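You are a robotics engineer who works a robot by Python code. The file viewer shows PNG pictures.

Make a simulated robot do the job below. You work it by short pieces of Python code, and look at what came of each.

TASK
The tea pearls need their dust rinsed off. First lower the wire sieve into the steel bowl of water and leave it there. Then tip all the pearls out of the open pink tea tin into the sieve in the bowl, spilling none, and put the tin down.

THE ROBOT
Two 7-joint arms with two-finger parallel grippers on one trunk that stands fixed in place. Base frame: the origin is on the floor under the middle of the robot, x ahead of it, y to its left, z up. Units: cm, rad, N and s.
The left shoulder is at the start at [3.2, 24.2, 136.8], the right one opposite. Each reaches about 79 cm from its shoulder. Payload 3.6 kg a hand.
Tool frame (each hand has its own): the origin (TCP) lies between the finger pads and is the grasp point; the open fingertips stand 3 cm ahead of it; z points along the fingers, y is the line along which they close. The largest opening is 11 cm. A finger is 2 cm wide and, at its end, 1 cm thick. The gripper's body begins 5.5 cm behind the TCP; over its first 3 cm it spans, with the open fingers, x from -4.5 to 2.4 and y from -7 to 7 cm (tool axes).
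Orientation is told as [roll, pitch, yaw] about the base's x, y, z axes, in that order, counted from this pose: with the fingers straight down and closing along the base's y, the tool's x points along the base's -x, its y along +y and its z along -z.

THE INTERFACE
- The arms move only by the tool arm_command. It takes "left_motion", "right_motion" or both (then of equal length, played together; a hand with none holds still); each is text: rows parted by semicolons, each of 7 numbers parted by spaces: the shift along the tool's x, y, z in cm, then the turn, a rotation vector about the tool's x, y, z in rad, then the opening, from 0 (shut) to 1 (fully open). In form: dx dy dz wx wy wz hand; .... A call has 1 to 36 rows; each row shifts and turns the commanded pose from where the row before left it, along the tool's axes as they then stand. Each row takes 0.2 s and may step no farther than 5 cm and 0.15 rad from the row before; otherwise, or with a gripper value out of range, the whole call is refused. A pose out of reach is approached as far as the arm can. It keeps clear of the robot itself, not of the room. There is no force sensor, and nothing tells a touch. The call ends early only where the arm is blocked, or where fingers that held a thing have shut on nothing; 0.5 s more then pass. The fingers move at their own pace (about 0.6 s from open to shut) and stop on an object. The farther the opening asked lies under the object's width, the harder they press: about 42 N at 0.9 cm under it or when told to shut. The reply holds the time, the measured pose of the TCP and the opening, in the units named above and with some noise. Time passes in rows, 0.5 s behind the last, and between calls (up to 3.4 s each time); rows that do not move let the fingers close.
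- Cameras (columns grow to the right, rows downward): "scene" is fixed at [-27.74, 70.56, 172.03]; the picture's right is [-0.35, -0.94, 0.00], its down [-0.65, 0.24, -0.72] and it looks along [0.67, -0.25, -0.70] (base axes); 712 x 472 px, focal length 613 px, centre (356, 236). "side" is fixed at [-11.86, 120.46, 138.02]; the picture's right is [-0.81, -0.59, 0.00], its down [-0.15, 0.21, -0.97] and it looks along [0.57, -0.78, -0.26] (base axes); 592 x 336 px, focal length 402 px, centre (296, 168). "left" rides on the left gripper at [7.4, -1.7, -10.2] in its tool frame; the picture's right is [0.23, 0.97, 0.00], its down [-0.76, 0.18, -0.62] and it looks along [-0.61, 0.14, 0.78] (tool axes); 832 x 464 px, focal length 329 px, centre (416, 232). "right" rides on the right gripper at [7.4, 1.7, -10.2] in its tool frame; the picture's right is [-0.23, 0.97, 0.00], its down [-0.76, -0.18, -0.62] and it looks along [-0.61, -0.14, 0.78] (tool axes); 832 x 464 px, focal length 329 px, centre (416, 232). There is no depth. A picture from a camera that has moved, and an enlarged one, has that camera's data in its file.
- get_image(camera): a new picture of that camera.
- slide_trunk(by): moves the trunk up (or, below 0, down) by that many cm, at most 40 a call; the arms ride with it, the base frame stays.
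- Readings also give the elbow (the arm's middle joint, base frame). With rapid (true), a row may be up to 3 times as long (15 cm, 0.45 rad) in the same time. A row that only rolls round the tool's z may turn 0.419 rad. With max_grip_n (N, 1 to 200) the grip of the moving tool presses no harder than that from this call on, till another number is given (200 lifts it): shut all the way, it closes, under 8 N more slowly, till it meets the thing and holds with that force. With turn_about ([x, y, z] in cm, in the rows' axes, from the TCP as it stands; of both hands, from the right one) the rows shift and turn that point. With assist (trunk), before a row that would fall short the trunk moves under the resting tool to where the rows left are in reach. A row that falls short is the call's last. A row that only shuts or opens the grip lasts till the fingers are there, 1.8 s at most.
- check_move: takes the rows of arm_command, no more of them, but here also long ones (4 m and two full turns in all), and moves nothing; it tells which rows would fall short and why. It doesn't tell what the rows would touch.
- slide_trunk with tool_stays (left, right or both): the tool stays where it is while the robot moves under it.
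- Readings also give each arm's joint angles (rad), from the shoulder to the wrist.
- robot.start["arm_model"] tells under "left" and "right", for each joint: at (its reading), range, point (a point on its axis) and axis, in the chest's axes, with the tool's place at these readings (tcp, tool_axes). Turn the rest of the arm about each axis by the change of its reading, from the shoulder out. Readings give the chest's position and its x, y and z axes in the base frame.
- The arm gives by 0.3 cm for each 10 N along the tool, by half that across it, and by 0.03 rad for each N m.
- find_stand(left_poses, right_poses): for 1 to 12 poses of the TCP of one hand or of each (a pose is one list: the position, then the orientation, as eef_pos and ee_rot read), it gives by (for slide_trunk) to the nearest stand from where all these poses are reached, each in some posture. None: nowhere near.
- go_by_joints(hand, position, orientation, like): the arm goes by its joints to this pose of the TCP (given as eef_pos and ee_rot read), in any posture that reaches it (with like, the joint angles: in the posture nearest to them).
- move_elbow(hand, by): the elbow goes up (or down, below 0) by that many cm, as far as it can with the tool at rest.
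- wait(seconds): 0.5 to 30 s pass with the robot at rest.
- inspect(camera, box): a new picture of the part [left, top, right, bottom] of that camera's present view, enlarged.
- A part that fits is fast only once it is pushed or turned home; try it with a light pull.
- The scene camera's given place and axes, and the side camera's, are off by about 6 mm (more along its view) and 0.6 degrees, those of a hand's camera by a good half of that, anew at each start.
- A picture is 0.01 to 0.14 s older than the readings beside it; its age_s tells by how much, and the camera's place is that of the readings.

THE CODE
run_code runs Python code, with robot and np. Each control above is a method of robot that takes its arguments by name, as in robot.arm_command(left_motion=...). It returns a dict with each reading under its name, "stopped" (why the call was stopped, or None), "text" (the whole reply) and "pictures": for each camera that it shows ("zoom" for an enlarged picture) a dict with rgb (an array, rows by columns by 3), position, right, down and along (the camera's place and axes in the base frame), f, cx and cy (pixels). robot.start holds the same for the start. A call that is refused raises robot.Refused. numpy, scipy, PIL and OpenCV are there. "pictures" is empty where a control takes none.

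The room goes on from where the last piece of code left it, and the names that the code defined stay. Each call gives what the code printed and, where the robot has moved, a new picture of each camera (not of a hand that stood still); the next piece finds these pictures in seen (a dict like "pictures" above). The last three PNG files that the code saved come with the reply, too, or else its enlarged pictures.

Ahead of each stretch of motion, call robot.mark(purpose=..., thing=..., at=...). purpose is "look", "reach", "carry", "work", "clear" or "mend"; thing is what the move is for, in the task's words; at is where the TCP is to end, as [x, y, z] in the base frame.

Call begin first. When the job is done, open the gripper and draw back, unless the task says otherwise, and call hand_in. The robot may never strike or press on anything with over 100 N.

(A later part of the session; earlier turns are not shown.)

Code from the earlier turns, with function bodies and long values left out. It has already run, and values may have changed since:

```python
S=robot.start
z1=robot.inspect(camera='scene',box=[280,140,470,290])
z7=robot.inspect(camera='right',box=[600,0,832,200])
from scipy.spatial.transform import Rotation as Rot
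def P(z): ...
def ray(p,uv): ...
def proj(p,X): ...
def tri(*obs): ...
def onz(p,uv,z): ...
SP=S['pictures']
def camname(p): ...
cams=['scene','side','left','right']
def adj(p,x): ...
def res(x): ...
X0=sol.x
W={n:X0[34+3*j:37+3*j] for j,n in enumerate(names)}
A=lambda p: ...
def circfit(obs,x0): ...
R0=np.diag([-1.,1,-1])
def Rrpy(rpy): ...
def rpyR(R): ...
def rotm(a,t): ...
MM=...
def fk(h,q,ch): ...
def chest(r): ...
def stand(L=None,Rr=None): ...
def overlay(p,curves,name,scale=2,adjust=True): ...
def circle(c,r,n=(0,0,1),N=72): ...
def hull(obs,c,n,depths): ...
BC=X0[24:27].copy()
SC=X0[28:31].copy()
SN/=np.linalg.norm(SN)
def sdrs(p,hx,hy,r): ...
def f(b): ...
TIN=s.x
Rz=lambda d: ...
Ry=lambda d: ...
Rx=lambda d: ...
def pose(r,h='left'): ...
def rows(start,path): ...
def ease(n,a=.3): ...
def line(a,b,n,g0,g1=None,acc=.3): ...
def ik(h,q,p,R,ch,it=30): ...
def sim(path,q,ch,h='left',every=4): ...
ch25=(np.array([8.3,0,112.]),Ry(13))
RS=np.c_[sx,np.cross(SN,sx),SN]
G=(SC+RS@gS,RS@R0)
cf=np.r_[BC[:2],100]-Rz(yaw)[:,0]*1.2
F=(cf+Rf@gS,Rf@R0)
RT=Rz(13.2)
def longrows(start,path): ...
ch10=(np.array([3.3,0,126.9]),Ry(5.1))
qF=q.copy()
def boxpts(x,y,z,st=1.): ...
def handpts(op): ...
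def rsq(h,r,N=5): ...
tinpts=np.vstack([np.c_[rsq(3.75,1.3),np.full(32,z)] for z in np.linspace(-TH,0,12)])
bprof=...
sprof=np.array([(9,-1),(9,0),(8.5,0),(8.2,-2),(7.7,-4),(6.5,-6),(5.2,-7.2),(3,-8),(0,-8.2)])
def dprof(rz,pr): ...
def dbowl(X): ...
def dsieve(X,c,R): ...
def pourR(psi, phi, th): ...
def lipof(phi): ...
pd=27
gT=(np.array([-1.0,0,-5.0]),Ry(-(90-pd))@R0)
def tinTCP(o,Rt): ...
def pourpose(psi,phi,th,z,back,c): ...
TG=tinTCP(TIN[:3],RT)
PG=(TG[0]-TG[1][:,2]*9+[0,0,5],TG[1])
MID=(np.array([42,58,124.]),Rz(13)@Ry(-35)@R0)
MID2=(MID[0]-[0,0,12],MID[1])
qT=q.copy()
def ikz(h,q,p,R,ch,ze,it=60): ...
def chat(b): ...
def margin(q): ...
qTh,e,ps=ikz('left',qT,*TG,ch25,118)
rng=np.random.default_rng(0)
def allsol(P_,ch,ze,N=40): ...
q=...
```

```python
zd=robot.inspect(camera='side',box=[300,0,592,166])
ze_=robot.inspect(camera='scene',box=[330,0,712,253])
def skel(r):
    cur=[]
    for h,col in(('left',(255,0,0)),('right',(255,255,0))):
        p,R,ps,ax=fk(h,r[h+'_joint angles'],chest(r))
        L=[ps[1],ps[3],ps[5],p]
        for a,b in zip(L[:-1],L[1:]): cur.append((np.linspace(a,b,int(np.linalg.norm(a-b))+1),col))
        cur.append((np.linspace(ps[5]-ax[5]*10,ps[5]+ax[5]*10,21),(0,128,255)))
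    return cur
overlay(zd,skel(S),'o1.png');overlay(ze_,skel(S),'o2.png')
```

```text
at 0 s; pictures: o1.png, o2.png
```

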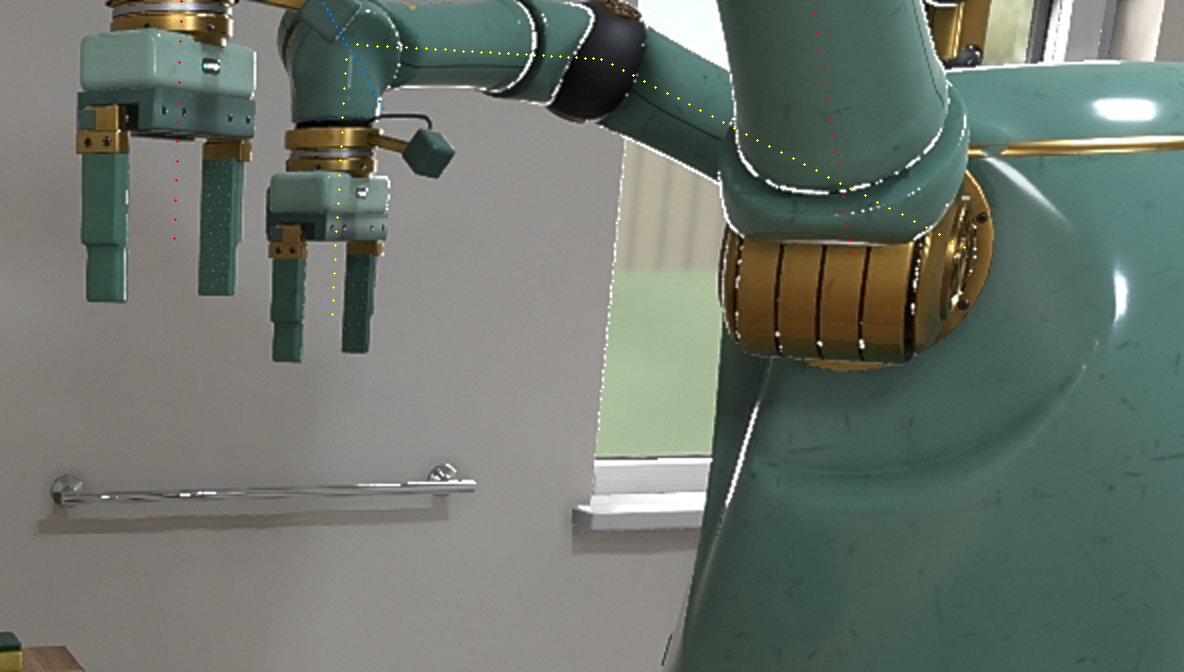

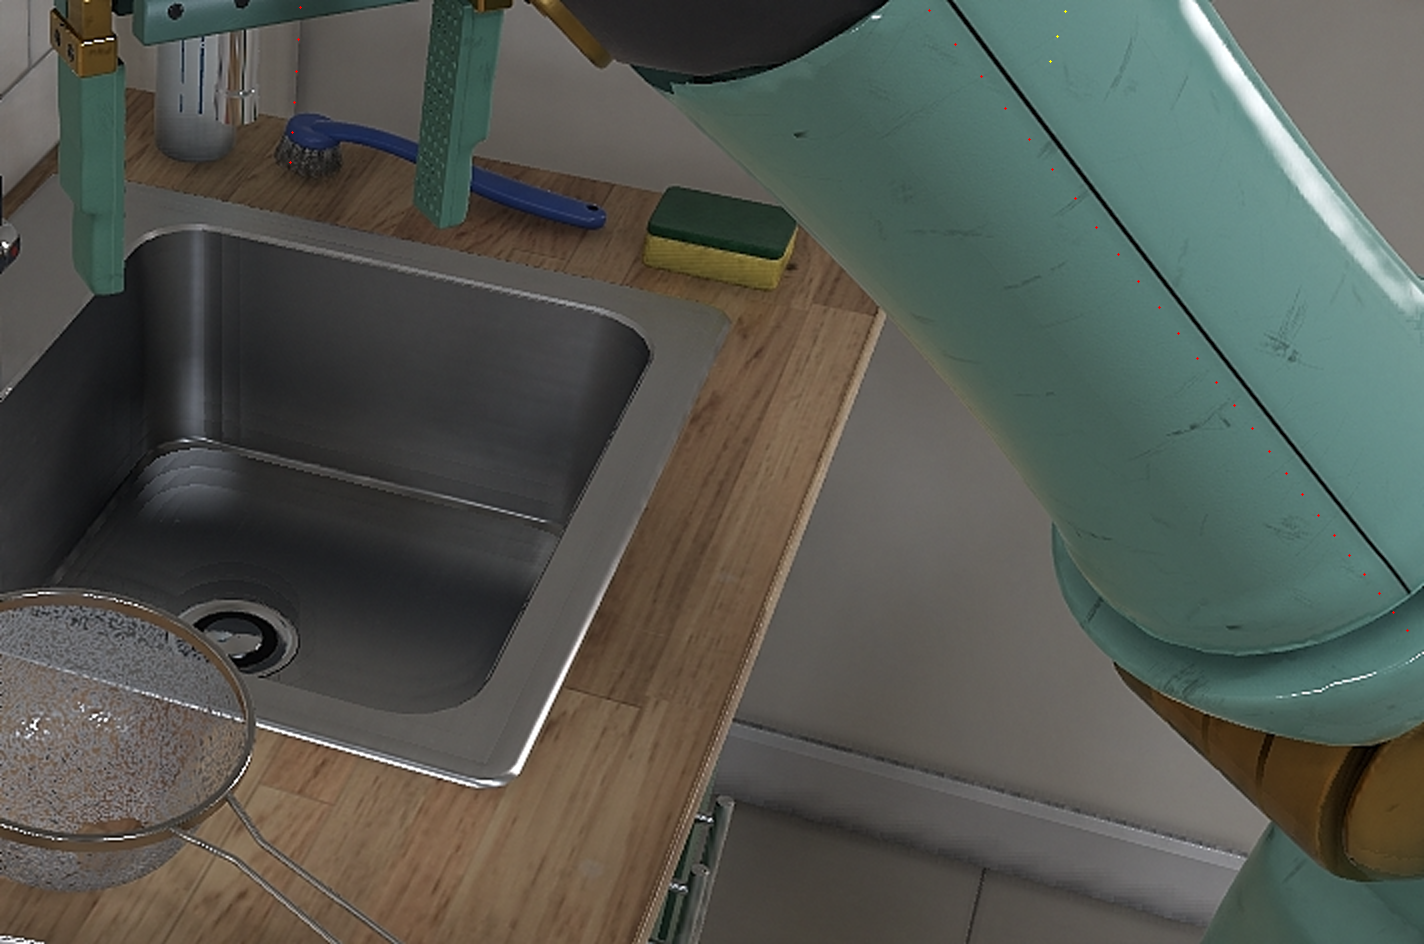

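```python
def armclear(ps,c=None,R=None):
    out=[]
    for a,b,r0,r1 in((ps[1],ps[3],5.8,5.2),(ps[3],ps[5],4.8,4.0)):
        t=np.linspace(0,1,25);X=a+np.outer(t,b-a);rr=r0+(r1-r0)*t
        d=dprof(np.c_[np.linalg.norm(X[:,:2]-BC[:2],axis=1),X[:,2]],bprof)-rr
        if c is not None:
            v=(X-c)@R;d=np.minimum(d,np.linalg.norm(np.maximum(np.abs(v-[-16.4,0,0])-[7.5,1.5,.3],0),axis=1)-rr)
        out.append(d.min())
    return np.round(out,1)
TIM=W['timer']
def envclear(P_,op):
    X=handpts(op)@P_[1].T+P_[0]
    dt=np.linalg.norm(np.c_[np.maximum(np.linalg.norm(X[:,:2]-TIM[:2],axis=1)-3.2,0),np.maximum(X[:,2]-TIM[2],0)],axis=1).min()
    return dict(timer=round(float(dt),1),wall=round(float((142.5-X[:,:2].sum(1)).min()/1.414),1),counter=round(float(X[:,2].min()-90.6),1),bowl=round(float(dbowl(X)),1))
for pd in (30,35,40,45):
  gT=(np.array([-1.0,0,-4.0]),Ry(-(90-pd))@R0);TG=tinTCP(TIN[:3],RT)
  print('pitch',pd,envclear(TG,9.7))
  for b in (-22,-25,-28):
    for nm,q0 in(('cur',[-.6,1.9,.4,1,2.6,-.4,-.7]),('flip',[-.6,2,0,1,.5,.4,1.4])):
        best=None;q=np.array(q0)
        for ze in range(110,123):
            q2,e,ps=ikz('left',q,*TG,chat(b),ze)
            if e<1e-3 and margin(q2).min()>.05:
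                q=q2;cl=armclear(ps)
                if best is None or cl.min()>best[0].min():best=(cl,q.round(2),ps[3].round(0))
        print('  ',b,nm,best)
```

```text
pitch 30 {'timer': 2.7, 'wall': 1.5, 'counter': 2.6, 'bowl': 3.3}
   -22 cur (array([6.2, 2.2]), array([ 1.95,  1.28, -2.19,  0.86,  2.74, -0.38, -0.74]), array([ 20.,  53., 115.]))
   -22 flip (array([6.9, 2.4]), array([ 2.07,  1.25, -2.4 ,  0.86, -0.35,  0.36,  2.06]), array([ 21.,  53., 116.]))
   -25 cur (array([4.6, 1.9]), array([ 2.29,  1.32, -2.45,  0.96,  2.63, -0.4 , -0.61]), array([ 20.,  54., 114.]))
   -25 flip (array([4.6, 1.9]), array([ 2.29,  1.32, -2.45,  0.96, -0.71,  0.4 ,  2.33]), array([ 20.,  54., 114.]))
   -28 cur (array([3.7, 1.9]), array([-0.43,  1.86,  0.25,  1.03,  2.77, -0.39, -0.65]), array([ 20.,  54., 114.]))
   -28 flip (array([7.8, 3.5]), array([-0.52,  2.26, -0.44,  1.03,  1.06,  0.6 ,  1.24]), array([ 26.,  49., 120.]))
pitch 35 {'timer': 2.9, 'wall': 1.6, 'counter': 3.7, 'bowl': 5.4}
   -22 cur (array([6.9, 3.6]), array([ 2.04,  1.23, -2.33,  0.81,  2.73, -0.48, -0.62]), array([ 22.,  53., 116.]))
   -22 flip (array([6.9, 3.6]), array([ 2.04,  1.23, -2.32,  0.81, -0.66,  0.48,  2.28]), array([ 22.,  53., 116.]))
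   -25 cur (array([4.6, 3. ]), array([ 2.23,  1.3 , -2.34,  0.9 ,  2.48, -0.54, -0.42]), array([ 20.,  54., 114.]))
   -25 flip (array([4.6, 3. ]), array([ 2.23,  1.3 , -2.34,  0.9 , -0.94,  0.54,  2.45]), array([ 20.,  54., 114.]))
   -28 cur (array([4.3, 3.3]), array([-0.46,  1.92,  0.23,  0.97,  2.77, -0.5 , -0.54]), array([ 21.,  53., 115.]))
   -28 flip (array([7.8, 4.8]), array([-0.54,  2.27, -0.44,  0.97,  0.82,  0.62,  1.48]), array([ 27.,  49., 120.]))
pitch 40 {'timer': 3.1, 'wall': 1.7, 'counter': 4.9, 'bowl': 7.2}
   -22 cur (array([6.9, 4.7]), array([ 2.  ,  1.19, -2.27,  0.73,  2.64, -0.63, -0.47]), array([ 23.,  52., 116.]))
   -22 flip (array([7.6, 5. ]), array([ 2.09,  1.15, -2.49,  0.73, -0.6 ,  0.59,  2.27]), array([ 23.,  52., 117.]))
   -25 cur (array([5.3, 4.4]), array([ 2.27,  1.23, -2.44,  0.83,  2.56, -0.65, -0.38]), array([ 22.,  53., 115.]))
   -25 flip (array([5.3, 4.4]), array([ 2.27,  1.23, -2.44,  0.83, -0.92,  0.65,  2.43]), array([ 22.,  53., 115.]))
   -28 cur (array([4.3, 4.4]), array([-0.54,  1.94,  0.33,  0.9 ,  2.7 , -0.64, -0.41]), array([ 22.,  53., 115.]))
   -28 flip (array([7. , 5.7]), array([-0.52,  2.19, -0.24,  0.9 ,  0.24,  0.61,  1.89]), array([ 26.,  50., 119.]))
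pitch 45 {'timer': 3.5, 'wall': 1.8, 'counter': 4.8, 'bowl': 7.2}
   -22 cur (array([6.9, 5.7]), array([ 1.98,  1.13, -2.25,  0.61,  2.65, -0.77, -0.4 ]), array([ 24.,  51., 116.]))
   -22 flip (array([6.9, 5.7]), array([ 1.97,  1.13, -2.25,  0.61, -0.89,  0.78,  2.34]), array([ 24.,  51., 116.]))
   -25 cur (array([5.3, 5.3]), array([ 2.2 ,  1.18, -2.37,  0.73,  2.56, -0.8 , -0.31]), array([ 24.,  52., 115.]))
   -25 flip (array([5.3, 5.3]), array([ 2.2 ,  1.18, -2.37,  0.73, -1.  ,  0.8 ,  2.42]), array([ 24.,  52., 115.]))
   -28 cur (array([4.3, 5.3]), array([-0.62,  1.98,  0.4 ,  0.8 ,  2.7 , -0.79, -0.33]), array([ 24.,  52., 115.]))
   -28 flip (array([7.2, 6.8]), array([-0.62,  2.29, -0.39,  0.8 ,  0.36,  0.77,  1.87]), array([ 28.,  48., 119.]))
at 0 s; pictures: none, as the robot has not moved
```

```python
pd=38;gT=(np.array([-1.0,0,-4.3]),Ry(-(90-pd))@R0);TG=tinTCP(TIN[:3],RT)
qTh,e,ps=ikz('left',[-0.87,1.91,0.70,0.83,2.56,-0.65,-0.38],*TG,chat(-25),115);print(qTh,e,armclear(ps))
for b in (-25,-12):
  for psi,phi in ((285,-30),(300,-30),(315,-30),(330,-30),(345,-30),(0,-30),(20,-30),(315,-45),(345,-45),(315,0),(345,0),(15,0),(45,30),(90,30),(135,30),(160,30)):
    TU=(TG[0]+[-4,-3,14],TG[1]);P0=pourpose(psi,phi,0,118,4,cf)
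    q=qTh.copy()
    for i,(p,R,g) in enumerate(line(TG,TU,6,0)): q,e,ps=ik('left',q,p,R,chat(-25+(b+25)*(i+1)/6))
    path=line(TU,P0,12,0)+[(*pourpose(psi,phi,th,np.interp(th,[0,45,60,75,90,105,130],[118,113,110,107,104,102,103]),np.interp(th,[0,60],[4,.5]),cf),0) for th in range(5,126,5)]
    em=0;mm=np.ones(7)*9;ez=999;q6=9
    for p,R,g in path:
        q,e,ps=ik('left',q,p,R,chat(b));em=max(em,e);mm=np.minimum(mm,margin(q));ez=min(ez,ps[3][2]);q6=min(q6,abs(q[5]))
    print(b,psi,phi,'err %.3f'%em,mm.round(2),'elbow min z %.0f'%ez,'q6min %.2f'%q6)
```

```text
[-0.85   1.898  0.645  0.859  2.606 -0.577 -0.442] 2.4733184145230963e-05 [5.3 3.8]
-25 285 -30 err 0.527 [0.   0.76 0.4  0.   0.   0.   2.7 ] elbow min z 105 q6min 0.95
-25 300 -30 err 1.083 [0.   0.76 0.37 0.   0.   0.   2.09] elbow min z 102 q6min 0.95
-25 315 -30 err 1.439 [0.   0.76 0.15 0.   0.   0.   1.78] elbow min z 100 q6min 0.95
-25 330 -30 err 0.000 [1.08 0.   1.43 0.23 0.19 0.6  2.19] elbow min z 111 q6min 0.89
-25 345 -30 err 0.000 [0.81 0.   1.47 0.32 0.22 0.49 2.11] elbow min z 104 q6min 0.80
-25 0 -30 err 0.029 [0.73 0.   1.52 0.18 0.   0.45 2.05] elbow min z 102 q6min 0.72
-25 20 -30 err 0.322 [0.74 0.   1.62 0.   0.   0.54 1.58] elbow min z 106 q6min 0.72
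-25 315 -45 err 0.096 [1.17 0.   1.43 0.   0.17 0.62 1.94] elbow min z 113 q6min 0.90
-25 345 -45 err 0.000 [0.76 0.   1.51 0.15 0.31 0.42 1.79] elbow min z 103 q6min 0.72
-25 315 0 err 1.633 [0.   0.76 0.08 0.17 0.   0.   1.98] elbow min z 103 q6min 0.96
-25 345 0 err 1.823 [0.   0.76 0.23 0.54 0.   0.   1.73] elbow min z 99 q6min 0.95
-25 15 0 err 0.854 [0.44 0.   1.51 0.21 0.   0.49 2.33] elbow min z 102 q6min 0.77
-25 45 30 err 3.116 [0.   0.   0.   0.   0.   0.   0.12] elbow min z 86 q6min 0.74
-25 90 30 err 2.847 [1.05 0.   1.15 0.   0.   0.05 0.91] elbow min z 114 q6min 0.90
-25 135 30 err 0.000 [0.7  0.   1.06 0.29 0.07 0.85 0.01] elbow min z 101 q6min 0.91
-25 160 30 err 0.177 [0.   0.   1.09 0.2  0.2  0.81 0.  ] elbow min z 89 q6min 0.91
-12 285 -30 err 0.046 [0.46 0.7  1.11 0.03 0.   0.31 2.55] elbow min z 108 q6min 0.50
-12 300 -30 err 0.481 [0.   0.58 1.02 0.13 0.18 0.   1.56] elbow min z 111 q6min 0.49
-12 315 -30 err 0.000 [0.48 0.   1.01 0.2  0.02 0.98 1.94] elbow min z 128 q6min 0.48
-12 330 -30 err 0.068 [0.5  0.   1.   0.24 0.2  0.57 1.92] elbow min z 124 q6min 0.36
-12 345 -30 err 0.115 [0.   0.   0.94 0.19 0.01 0.   1.4 ] elbow min z 101 q6min 0.14
-12 0 -30 err 0.599 [0.34 0.   0.95 0.   0.   0.75 2.04] elbow min z 131 q6min 0.01
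-12 20 -30 err 0.658 [0.21 0.   1.09 0.   0.   0.55 1.66] elbow min z 131 q6min 0.07
-12 315 -45 err 0.008 [0.45 0.   1.   0.05 0.18 0.72 1.6 ] elbow min z 130 q6min 0.37
-12 345 -45 err 0.900 [0.37 0.   0.95 0.   0.   0.77 1.81] elbow min z 131 q6min 0.06
-12 315 0 err 1.792 [0.   0.7  0.31 0.19 0.   0.   1.74] elbow min z 112 q6min 0.50
-12 345 0 err 0.056 [0.37 0.   1.   0.47 0.   0.69 2.09] elbow min z 129 q6min 0.44
-12 15 0 err 1.215 [0.   0.   0.99 0.04 0.   0.   1.43] elbow min z 101 q6min 0.04
-12 45 30 err 2.205 [0.   0.   0.51 0.   0.   0.   1.28] elbow min z 108 q6min 0.02
-12 90 30 err 1.938 [0.11 0.   0.49 0.   0.   0.   0.  ] elbow min z 107 q6min 0.06
-12 135 30 err 1.398 [0.52 0.   0.61 0.21 0.   1.31 0.  ] elbow min z 115 q6min 0.16
-12 160 30 err 1.561 [0.4  0.   0.57 0.2  0.   1.18 0.  ] elbow min z 110 q6min 0.00
at 0 s; pictures: none, as the robot has not moved
```

```python
hp=handpts(7.5)@gT[1].T+gT[0]
def lowlip(psi,phi,th,back,c,R,cl=1.2):
    Rt=pourR(psi,phi,th)
    for z in np.arange(116,96,-.5):
        lip=np.r_[c[:2],z]-Rz(psi)[:,0]*back;o=lip-Rt@lipof(phi)
        Xt=tinpts@Rt.T+o;Xh=hp@Rt.T+o
        dt=min(dbowl(Xt),dsieve(Xt,c,R));dh=min(dbowl(Xh),dsieve(Xh,c,R))
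        if min(dt,dh)<cl:break
    return (th,float(z+.5),'t' if dt<dh else 'h')
for yaw in (60,90,105,120,135,150):
    Rf=Rz(yaw)@Ry(19);cf=np.r_[BC[:2],100]-Rz(yaw)[:,0]*1.2
    for psi,phi in((330,-30),(335,-20)):
        print(yaw+180,psi,phi,[lowlip(psi,phi,th,.5,cf,Rf) for th in (60,75,90,105,115,125)])
```

```text
240 330 -30 [(60, 109.0, 't'), (75, 107.5, 't'), (90, 105.0, 't'), (105, 101.5, 't'), (115, 101.5, 'h'), (125, 102.5, 'h')]
240 335 -20 [(60, 109.0, 't'), (75, 107.5, 't'), (90, 105.0, 't'), (105, 102.0, 't'), (115, 100.5, 'h'), (125, 101.0, 'h')]
270 330 -30 [(60, 108.0, 't'), (75, 107.0, 't'), (90, 104.5, 't'), (105, 101.5, 'h'), (115, 102.5, 'h'), (125, 103.5, 'h')]
270 335 -20 [(60, 109.0, 't'), (75, 107.0, 't'), (90, 104.5, 't'), (105, 101.0, 't'), (115, 101.0, 'h'), (125, 102.0, 'h')]
285 330 -30 [(60, 108.0, 't'), (75, 106.0, 't'), (90, 104.0, 't'), (105, 101.0, 'h'), (115, 102.5, 'h'), (125, 103.5, 'h')]
285 335 -20 [(60, 108.5, 't'), (75, 106.5, 't'), (90, 104.5, 't'), (105, 100.0, 'h'), (115, 101.5, 'h'), (125, 102.5, 'h')]
300 330 -30 [(60, 108.0, 't'), (75, 105.5, 't'), (90, 103.0, 't'), (105, 101.0, 'h'), (115, 101.5, 'h'), (125, 103.0, 'h')]
300 335 -20 [(60, 108.5, 't'), (75, 106.0, 't'), (90, 103.5, 't'), (105, 100.0, 'h'), (115, 101.0, 'h'), (125, 102.5, 'h')]
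315 330 -30 [(60, 108.0, 't'), (75, 105.5, 't'), (90, 102.5, 't'), (105, 100.5, 'h'), (115, 101.5, 'h'), (125, 102.5, 'h')]
315 335 -20 [(60, 108.5, 't'), (75, 106.0, 't'), (90, 103.0, 't'), (105, 99.5, 'h'), (115, 100.5, 'h'), (125, 101.5, 'h')]
330 330 -30 [(60, 108.0, 't'), (75, 105.5, 't'), (90, 102.5, 't'), (105, 99.5, 'h'), (115, 100.5, 'h'), (125, 102.0, 'h')]
330 335 -20 [(60, 108.5, 't'), (75, 106.0, 't'), (90, 103.0, 't'), (105, 99.5, 't'), (115, 100.0, 'h'), (125, 101.5, 'h')]
at 0 s; pictures: none, as the robot has not moved
```

```python
LOG=[]
def show(r):
    LOG.append(r);print(r['stopped'],'|',r['text'].replace('\n',' | '));return r
def go(path,**kw):
    global cur
    r=robot.arm_command(left_motion=rows(pose(cur),path),**kw);cur=show(r);return r
PRE=(G[0]+SN*7,G[1])
robot.mark(purpose='reach',thing='wire sieve',at=G[0].round(1).tolist())
cur=show(robot.slide_trunk(by=-8))
path=line(pose(cur),PRE,11,1,.5)
print(robot.check_move(left_motion=rows(pose(cur),path+line(PRE,G,4,.5)))['text'])
sim(path,cur['left_joint angles'],chest(cur),every=20)
r1=go(path)
```

```text
None | time_s: 1.6 | left_eef_pos: [33.75, 40.64, 129.67] | left_ee_rot: [0.002, 0.0, 0.002] | left_opening: 11.01 | left_joint angles: [0.159, 2.334, 0.037, 1.929, 2.861, -1.724, 0.813] | left_elbow: [5.65, 46.68, 150.62] | right_eef_pos: [40.79, 4.29, 124.14] | right_ee_rot: [0.003, 0.001, -0.002] | right_opening: 10.99 | right_joint angles: [2.173, 0.059, -1.761, 1.477, -1.585, 1.791, -2.36] | right_elbow: [31.75, -23.21, 144.06] | trunk travel left (down, up): [-40.2, 36.1] | chest position: [2.65, -0.08, 128.83] | chest axes: [[0.9975, 0.0, -0.0713], [0.0, 1.0, 0.0], [0.0713, 0.0, 0.9975]]
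every row is in reach
0 [ 33.9  40.5 129. ] q [ 0.16  2.36  0.01  1.95  2.85 -1.67  0.79] elb [  6.  46. 151.] wr [ 34.  40. 148.] err 0.000
10 [ 39.1  33.9 104.7] q [-0.6   2.55  0.06  2.13  1.99 -0.62  1.41] elb [ 23.  41. 147.] wr [ 37.  33. 124.] err 0.000
None | time_s: 4.2 | left_eef_pos: [39.35, 34.05, 104.56] | left_ee_rot: [0.019, -0.106, 0.384] | left_opening: 5.64 | left_joint angles: [-0.651, 2.34, 0.234, 2.121, 1.902, -0.885, 1.55] | left_elbow: [21.41, 46.31, 143.48] | right_eef_pos: [40.97, 4.3, 124.1] | right_ee_rot: [0.001, 0.002, -0.002] | right_opening: 10.99 | right_joint angles: [2.169, 0.059, -1.763, 1.478, -1.587, 1.789, -2.358] | right_elbow: [31.75, -23.21, 144.06] | left joints allow a turn about the tool's z of: [4.712, -1.571] | trunk travel left (down, up): [-40.2, 36.1] | chest position: [2.61, 0.12, 128.85] | chest axes: [[0.9974, 0.0, -0.0716], [0.0, 1.0, -0.0004], [0.0716, 0.0004, 0.9974]]
at 4 s; pictures: scene, right, left, side
```

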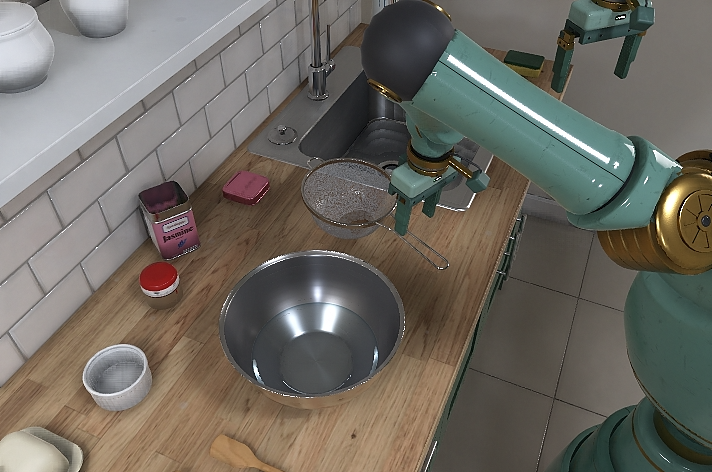

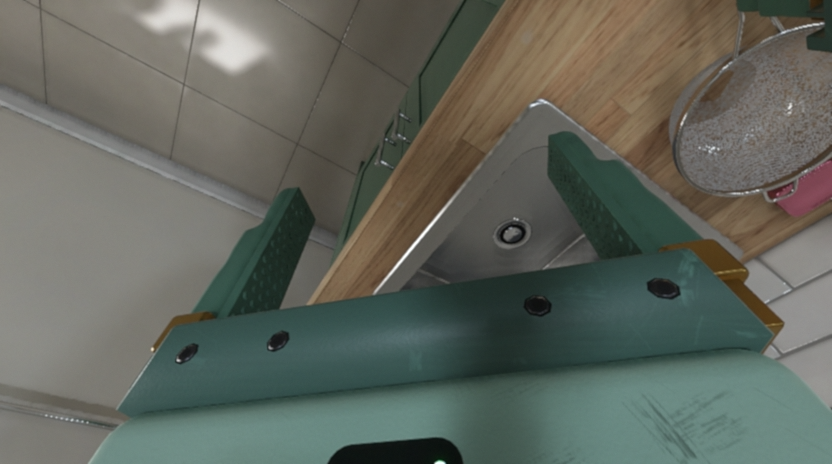

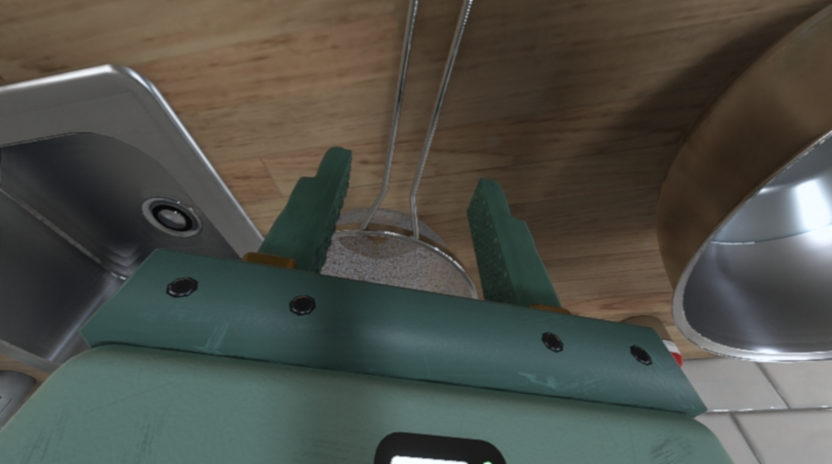

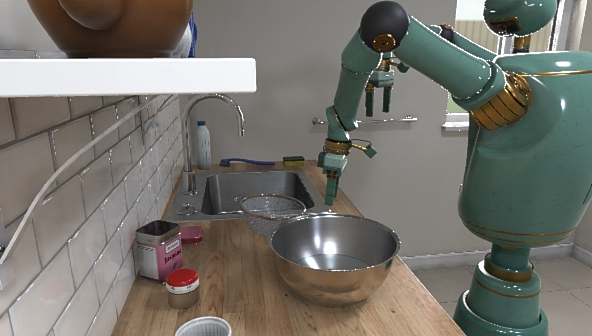

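```python
def camR(p): p=P(p);return np.c_[p['right'],p['down'],p['along']]
def AC(p,c):
    p=dict(P(p));i=cams.index(c);M=camR(p)@camR(SP[c]).T
    R=Rot.from_rotvec(M@X0[6*i+3:6*i+6]).as_matrix();p['position']=p['position']+M@X0[6*i:6*i+3]
    for k in('right','down','along'):p[k]=R@p[k]
    return p
L1=AC(seen['left'],'left');V1=dict(seen)
def onplane(p,uv,c,n):
    o,d=ray(p,uv);return o+d*((c-o)@n)/(d@n)
for uv in [(414,2),(469,2),(400,100),(440,100),(385,192),(413,197),(362,230),(417,237)]:
    print(uv,RS.T@(onplane(L1,uv,SC-SN*.15,SN)-SC))
print('tcp',RS.T@(pose(cur)[0]-SC))
print(tri((L1,(385,192)),(A(z1),(437,273)),(A(z7),(495,22))),tri((L1,(413,197)),(A(z1),(415,286))))
p,R=pose(cur)
tips=np.array([[x,y,3] for x in(-1,1) for y in(-2.82,2.82,-3.82,3.82)])@R.T+p
overlay(L1,[(circle(BC,13.06,N=200),(255,0,0)),(circle(SC,9,SN,N=100),(255,0,0)),(np.array([W[n] for n in W]),(255,255,0)),(tips,(255,0,255))],'o1.png',adjust=False)
```

```text
(414, 2) [-22.173  -1.328  -0.15 ]
(469, 2) [-22.745   1.088  -0.15 ]
(400, 100) [-17.826  -1.081  -0.15 ]
(440, 100) [-18.318   0.992  -0.15 ]
(385, 192) [-12.009  -0.868  -0.15 ]
(413, 197) [-12.056   0.962  -0.15 ]
(362, 230) [-8.584 -1.896 -0.15 ]
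(417, 237) [-8.857  1.993 -0.15 ]
tcp [-15.783   0.031   7.463]
(array([43.81, 34.94, 97.31]), [0.16, 0.05, 0.12]) (array([42.97, 36.64, 97.62]), [0.03, 0.03])
at 4 s; pictures: o1.png
```

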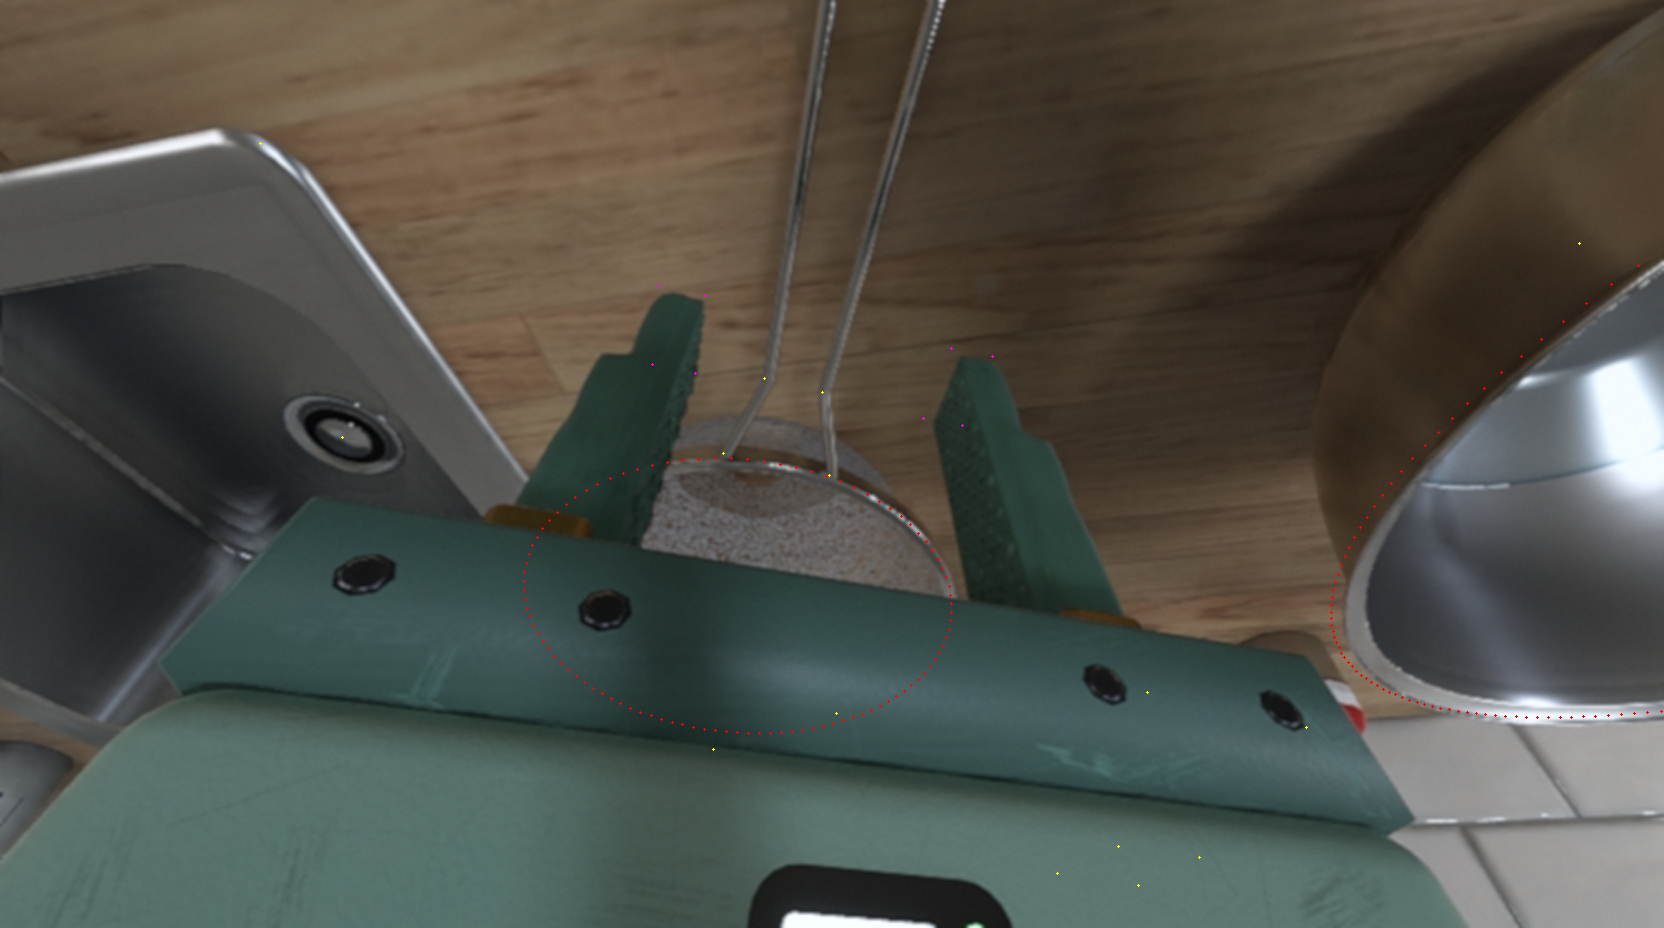

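```python
G=(SC+RS@np.array([-16,-.1,.5]),RS@R0)
robot.mark(purpose='reach',thing='wire sieve',at=G[0].round(1).tolist())
r2=go(line(pose(cur),G,5,.5,.4)+[(*G,.3),(*G,0)])
```

```text
None | time_s: 6.8 | left_eef_pos: [39.74, 33.97, 97.79] | left_ee_rot: [0.019, -0.115, 0.376] | left_opening: 2.54 | left_joint angles: [-0.895, 2.358, 0.284, 2.04, 1.669, -0.771, 1.658] | left_elbow: [25.04, 45.44, 139.24] | right_eef_pos: [40.99, 4.3, 124.1] | right_ee_rot: [0.001, 0.002, -0.002] | right_opening: 10.99 | right_joint angles: [2.173, 0.059, -1.761, 1.477, -1.585, 1.792, -2.36] | right_elbow: [32.02, -23.27, 144.07] | left joints allow a turn about the tool's z of: [4.712, -1.396] | trunk travel left (down, up): [-40.2, 36.1] | chest position: [2.64, 0.18, 128.68] | chest axes: [[0.9974, 0.0, -0.0727], [0.0, 1.0, -0.0003], [0.0727, 0.0003, 0.9974]]
at 7 s; pictures: scene, left, side
```

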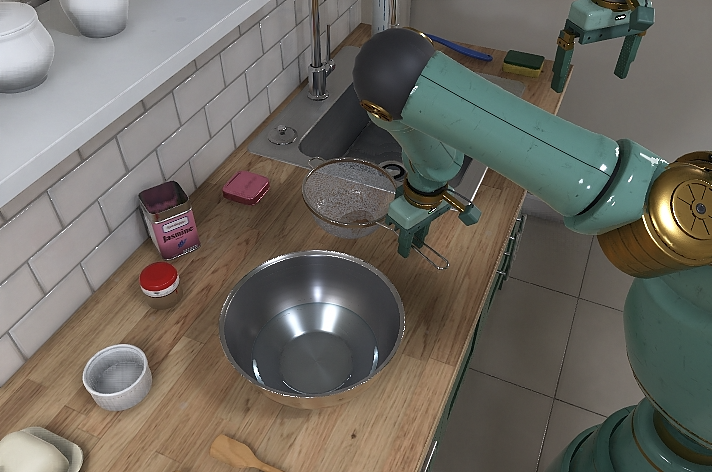

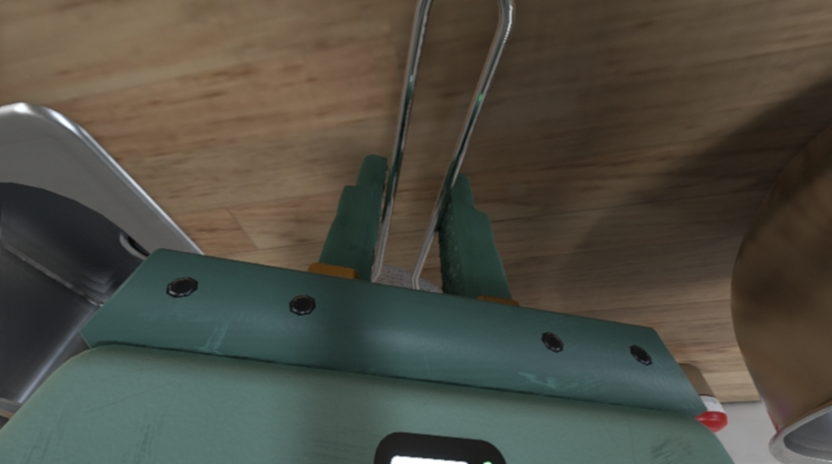

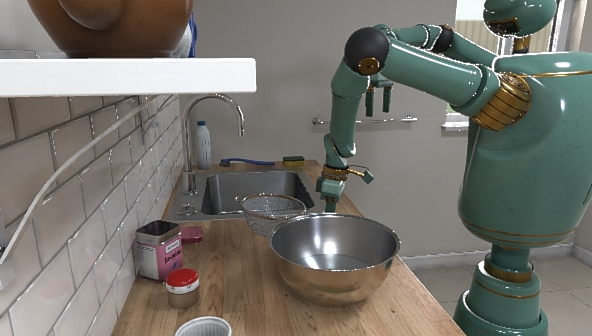

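```python
p,R=pose(cur);gS=RS.T@(p-SC);gS[1]=0;gSR=RS.T@R;print(gS,Rot.from_matrix(gSR@R0.T).as_rotvec())
def sm(t,a,b): u=np.clip((t-a)/(b-a),0,1);return u*u*(3-2*u)
YAW=122;Rf=Rz(YAW)@Ry(19);cf=np.r_[BC[:2],100]-Rz(YAW)[:,0]*1.2
sievepts=np.vstack([circle([0,0,z],r,N=36) for r,z in sprof]+[np.array([[11.2,y,-.1] for y in(-1,0,1)]),np.array([[x,y,-.35] for x in np.arange(-24,-8.9,.5) for y in(-1.1,1.1)])])
N=26;path=[];cl=[]
for t in (np.arange(N)+1)/N:
    s=sm(t,.17,1);z=SC[2]+(115.5-SC[2])*sm(t,0,.45)-3*sm(t,.75,1)
    c=np.r_[SC[:2]+(cf[:2]-SC[:2])*s,z];Rs=Rz(21.83+(YAW-21.83)*s)@Ry(-6.2+16.2*sm(t,.45,1))@Rx(1.2*(1-s))
    path.append((c+Rs@gS,Rs@gSR,0));cl.append(dbowl(sievepts@Rs.T+c))
print(np.round(cl,1))
ck=robot.check_move(left_motion=rows(pose(cur),path+line(path[-1][:2],(cf+Rf@gS,Rf@gSR),6,0)))['text'];print(ck)
sim(path,cur['left_joint angles'],chest(cur))
if ck=='every row is in reach' and min(cl)>2.5:
    robot.mark(purpose='carry',thing='wire sieve',at=(cf+Rf@gS).round(1).tolist())
    r3=go(path)
```

```text
[-16.185   0.      0.703] [-0.003 -0.007 -0.005]
[12.1 11.8 11.4 11.3 11.3 11.2 11.2 11.1 10.6 10.   8.9  7.7  6.2  5.2  4.4  4.1  4.   4.1  4.2  4.6  5.1  5.2  5.3  5.5  5.6  5.6]
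every row is in reach
0 [39.6 34.3 98.1] q [-0.88  2.35  0.28  2.05  1.67 -0.78  1.65] elb [ 25.  46. 139.] wr [ 38.  33. 117.] err 0.000
4 [ 39.6  34.3 104.3] q [-0.66  2.33  0.25  2.11  1.89 -0.9   1.55] elb [ 21.  46. 143.] wr [ 38.  33. 123.] err 0.000
8 [ 37.8  33.2 112.2] q [-0.38  2.37  0.21  2.2   2.17 -1.05  1.69] elb [ 17.  46. 148.] wr [ 36.  32. 131.] err 0.000
12 [ 35.9  32.2 114.6] q [-0.28  2.46  0.17  2.25  2.3  -1.06  2.06] elb [ 16.  43. 151.] wr [ 35.  30. 133.] err 0.000
16 [ 35.3  33.9 115.9] q [-0.2   2.48  0.06  2.19  2.5  -1.06  2.3 ] elb [ 14.  43. 152.] wr [ 35.  33. 135.] err 0.000
20 [ 35.2  38.5 117.3] q [-0.06  2.43 -0.15  2.11  2.66 -1.06  2.4 ] elb [ 10.  45. 151.] wr [ 35.  40. 136.] err 0.000
24 [ 34.7  42.2 116.1] q [ 0.01  2.39 -0.33  2.07  2.67 -0.98  2.42] elb [  9.  46. 150.] wr [ 33.  45. 135.] err 0.000
25 [ 34.7  42.4 116. ] q [ 0.01  2.38 -0.33  2.07  2.67 -0.97  2.42] elb [  9.  46. 150.] wr [ 33.  45. 135.] err 0.000
None | time_s: 12.5 | left_eef_pos: [34.99, 42.41, 115.87] | left_ee_rot: [-0.003, 0.164, 2.129] | left_opening: 2.54 | left_joint angles: [0.08, 2.197, -0.26, 2.061, 2.508, -1.152, 2.656] | left_elbow: [7.08, 49.93, 146.62] | right_eef_pos: [40.98, 4.3, 124.1] | right_ee_rot: [0.001, 0.002, -0.002] | right_opening: 10.99 | right_joint angles: [2.169, 0.059, -1.763, 1.477, -1.587, 1.789, -2.358] | right_elbow: [31.85, -23.23, 143.97] | left joints allow a turn about the tool's z of: [6.109, -0.698] | trunk travel left (down, up): [-40.2, 36.1] | chest position: [2.52, 0.03, 128.94] | chest axes: [[0.9974, 0.0, -0.0718], [0.0, 1.0, -0.0003], [0.0718, 0.0003, 0.9974]]
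at 12 s; pictures: scene, left, side
```

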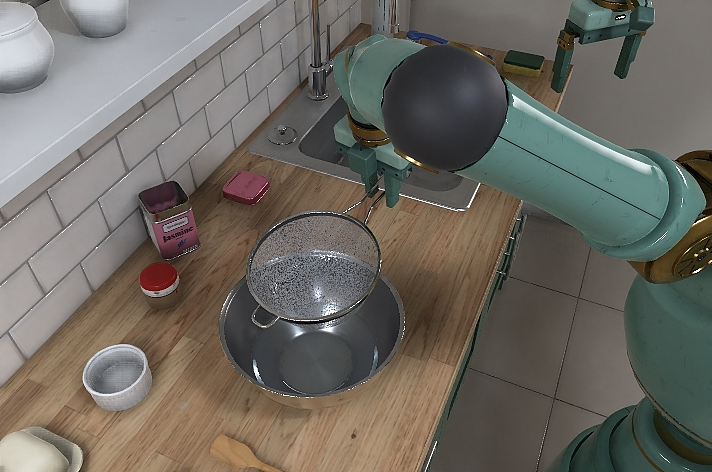

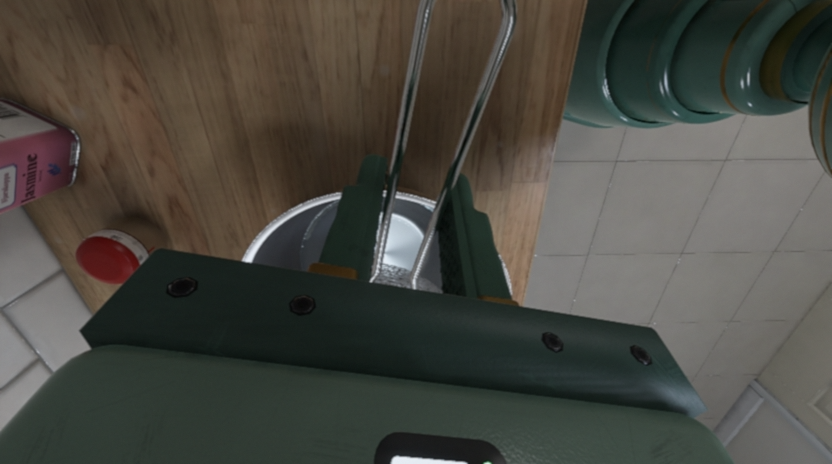

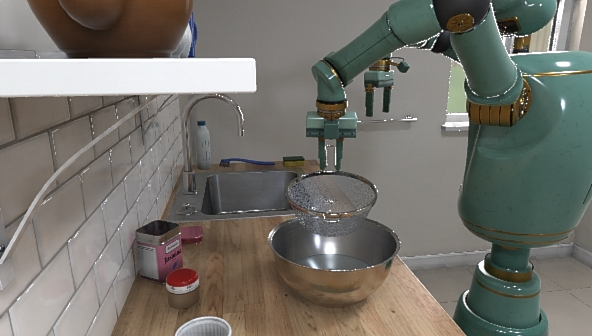

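```python
V3=dict(seen)
y1=robot.inspect(camera='scene',box=[210,170,420,410]);y2=robot.inspect(camera='side',box=[255,150,415,310])
p,R=pose(cur);Rs=R@gSR.T;c=p-Rs@gS
cv=[(np.vstack([circle([0,0,0],9,N=72),sievepts[36*len(sprof):],np.array([[0,s*r,z] for r,z in sprof for s in(-1,1)]+[[s*r,0,z] for r,z in sprof for s in(-1,1)])])@Rs.T+c,(255,0,0)),(circle(BC,13.06),(255,255,0))]
overlay(y1,cv,'o1.png');overlay(y2,cv,'o2.png',scale=3)
overlay(AC(seen['left'],'left'),cv+[(tinpts@RT.T+TIN[:3],(0,255,255))],'o3.png',adjust=False)
```

```text
at 12 s; pictures: o1.png, o2.png, o3.png
```

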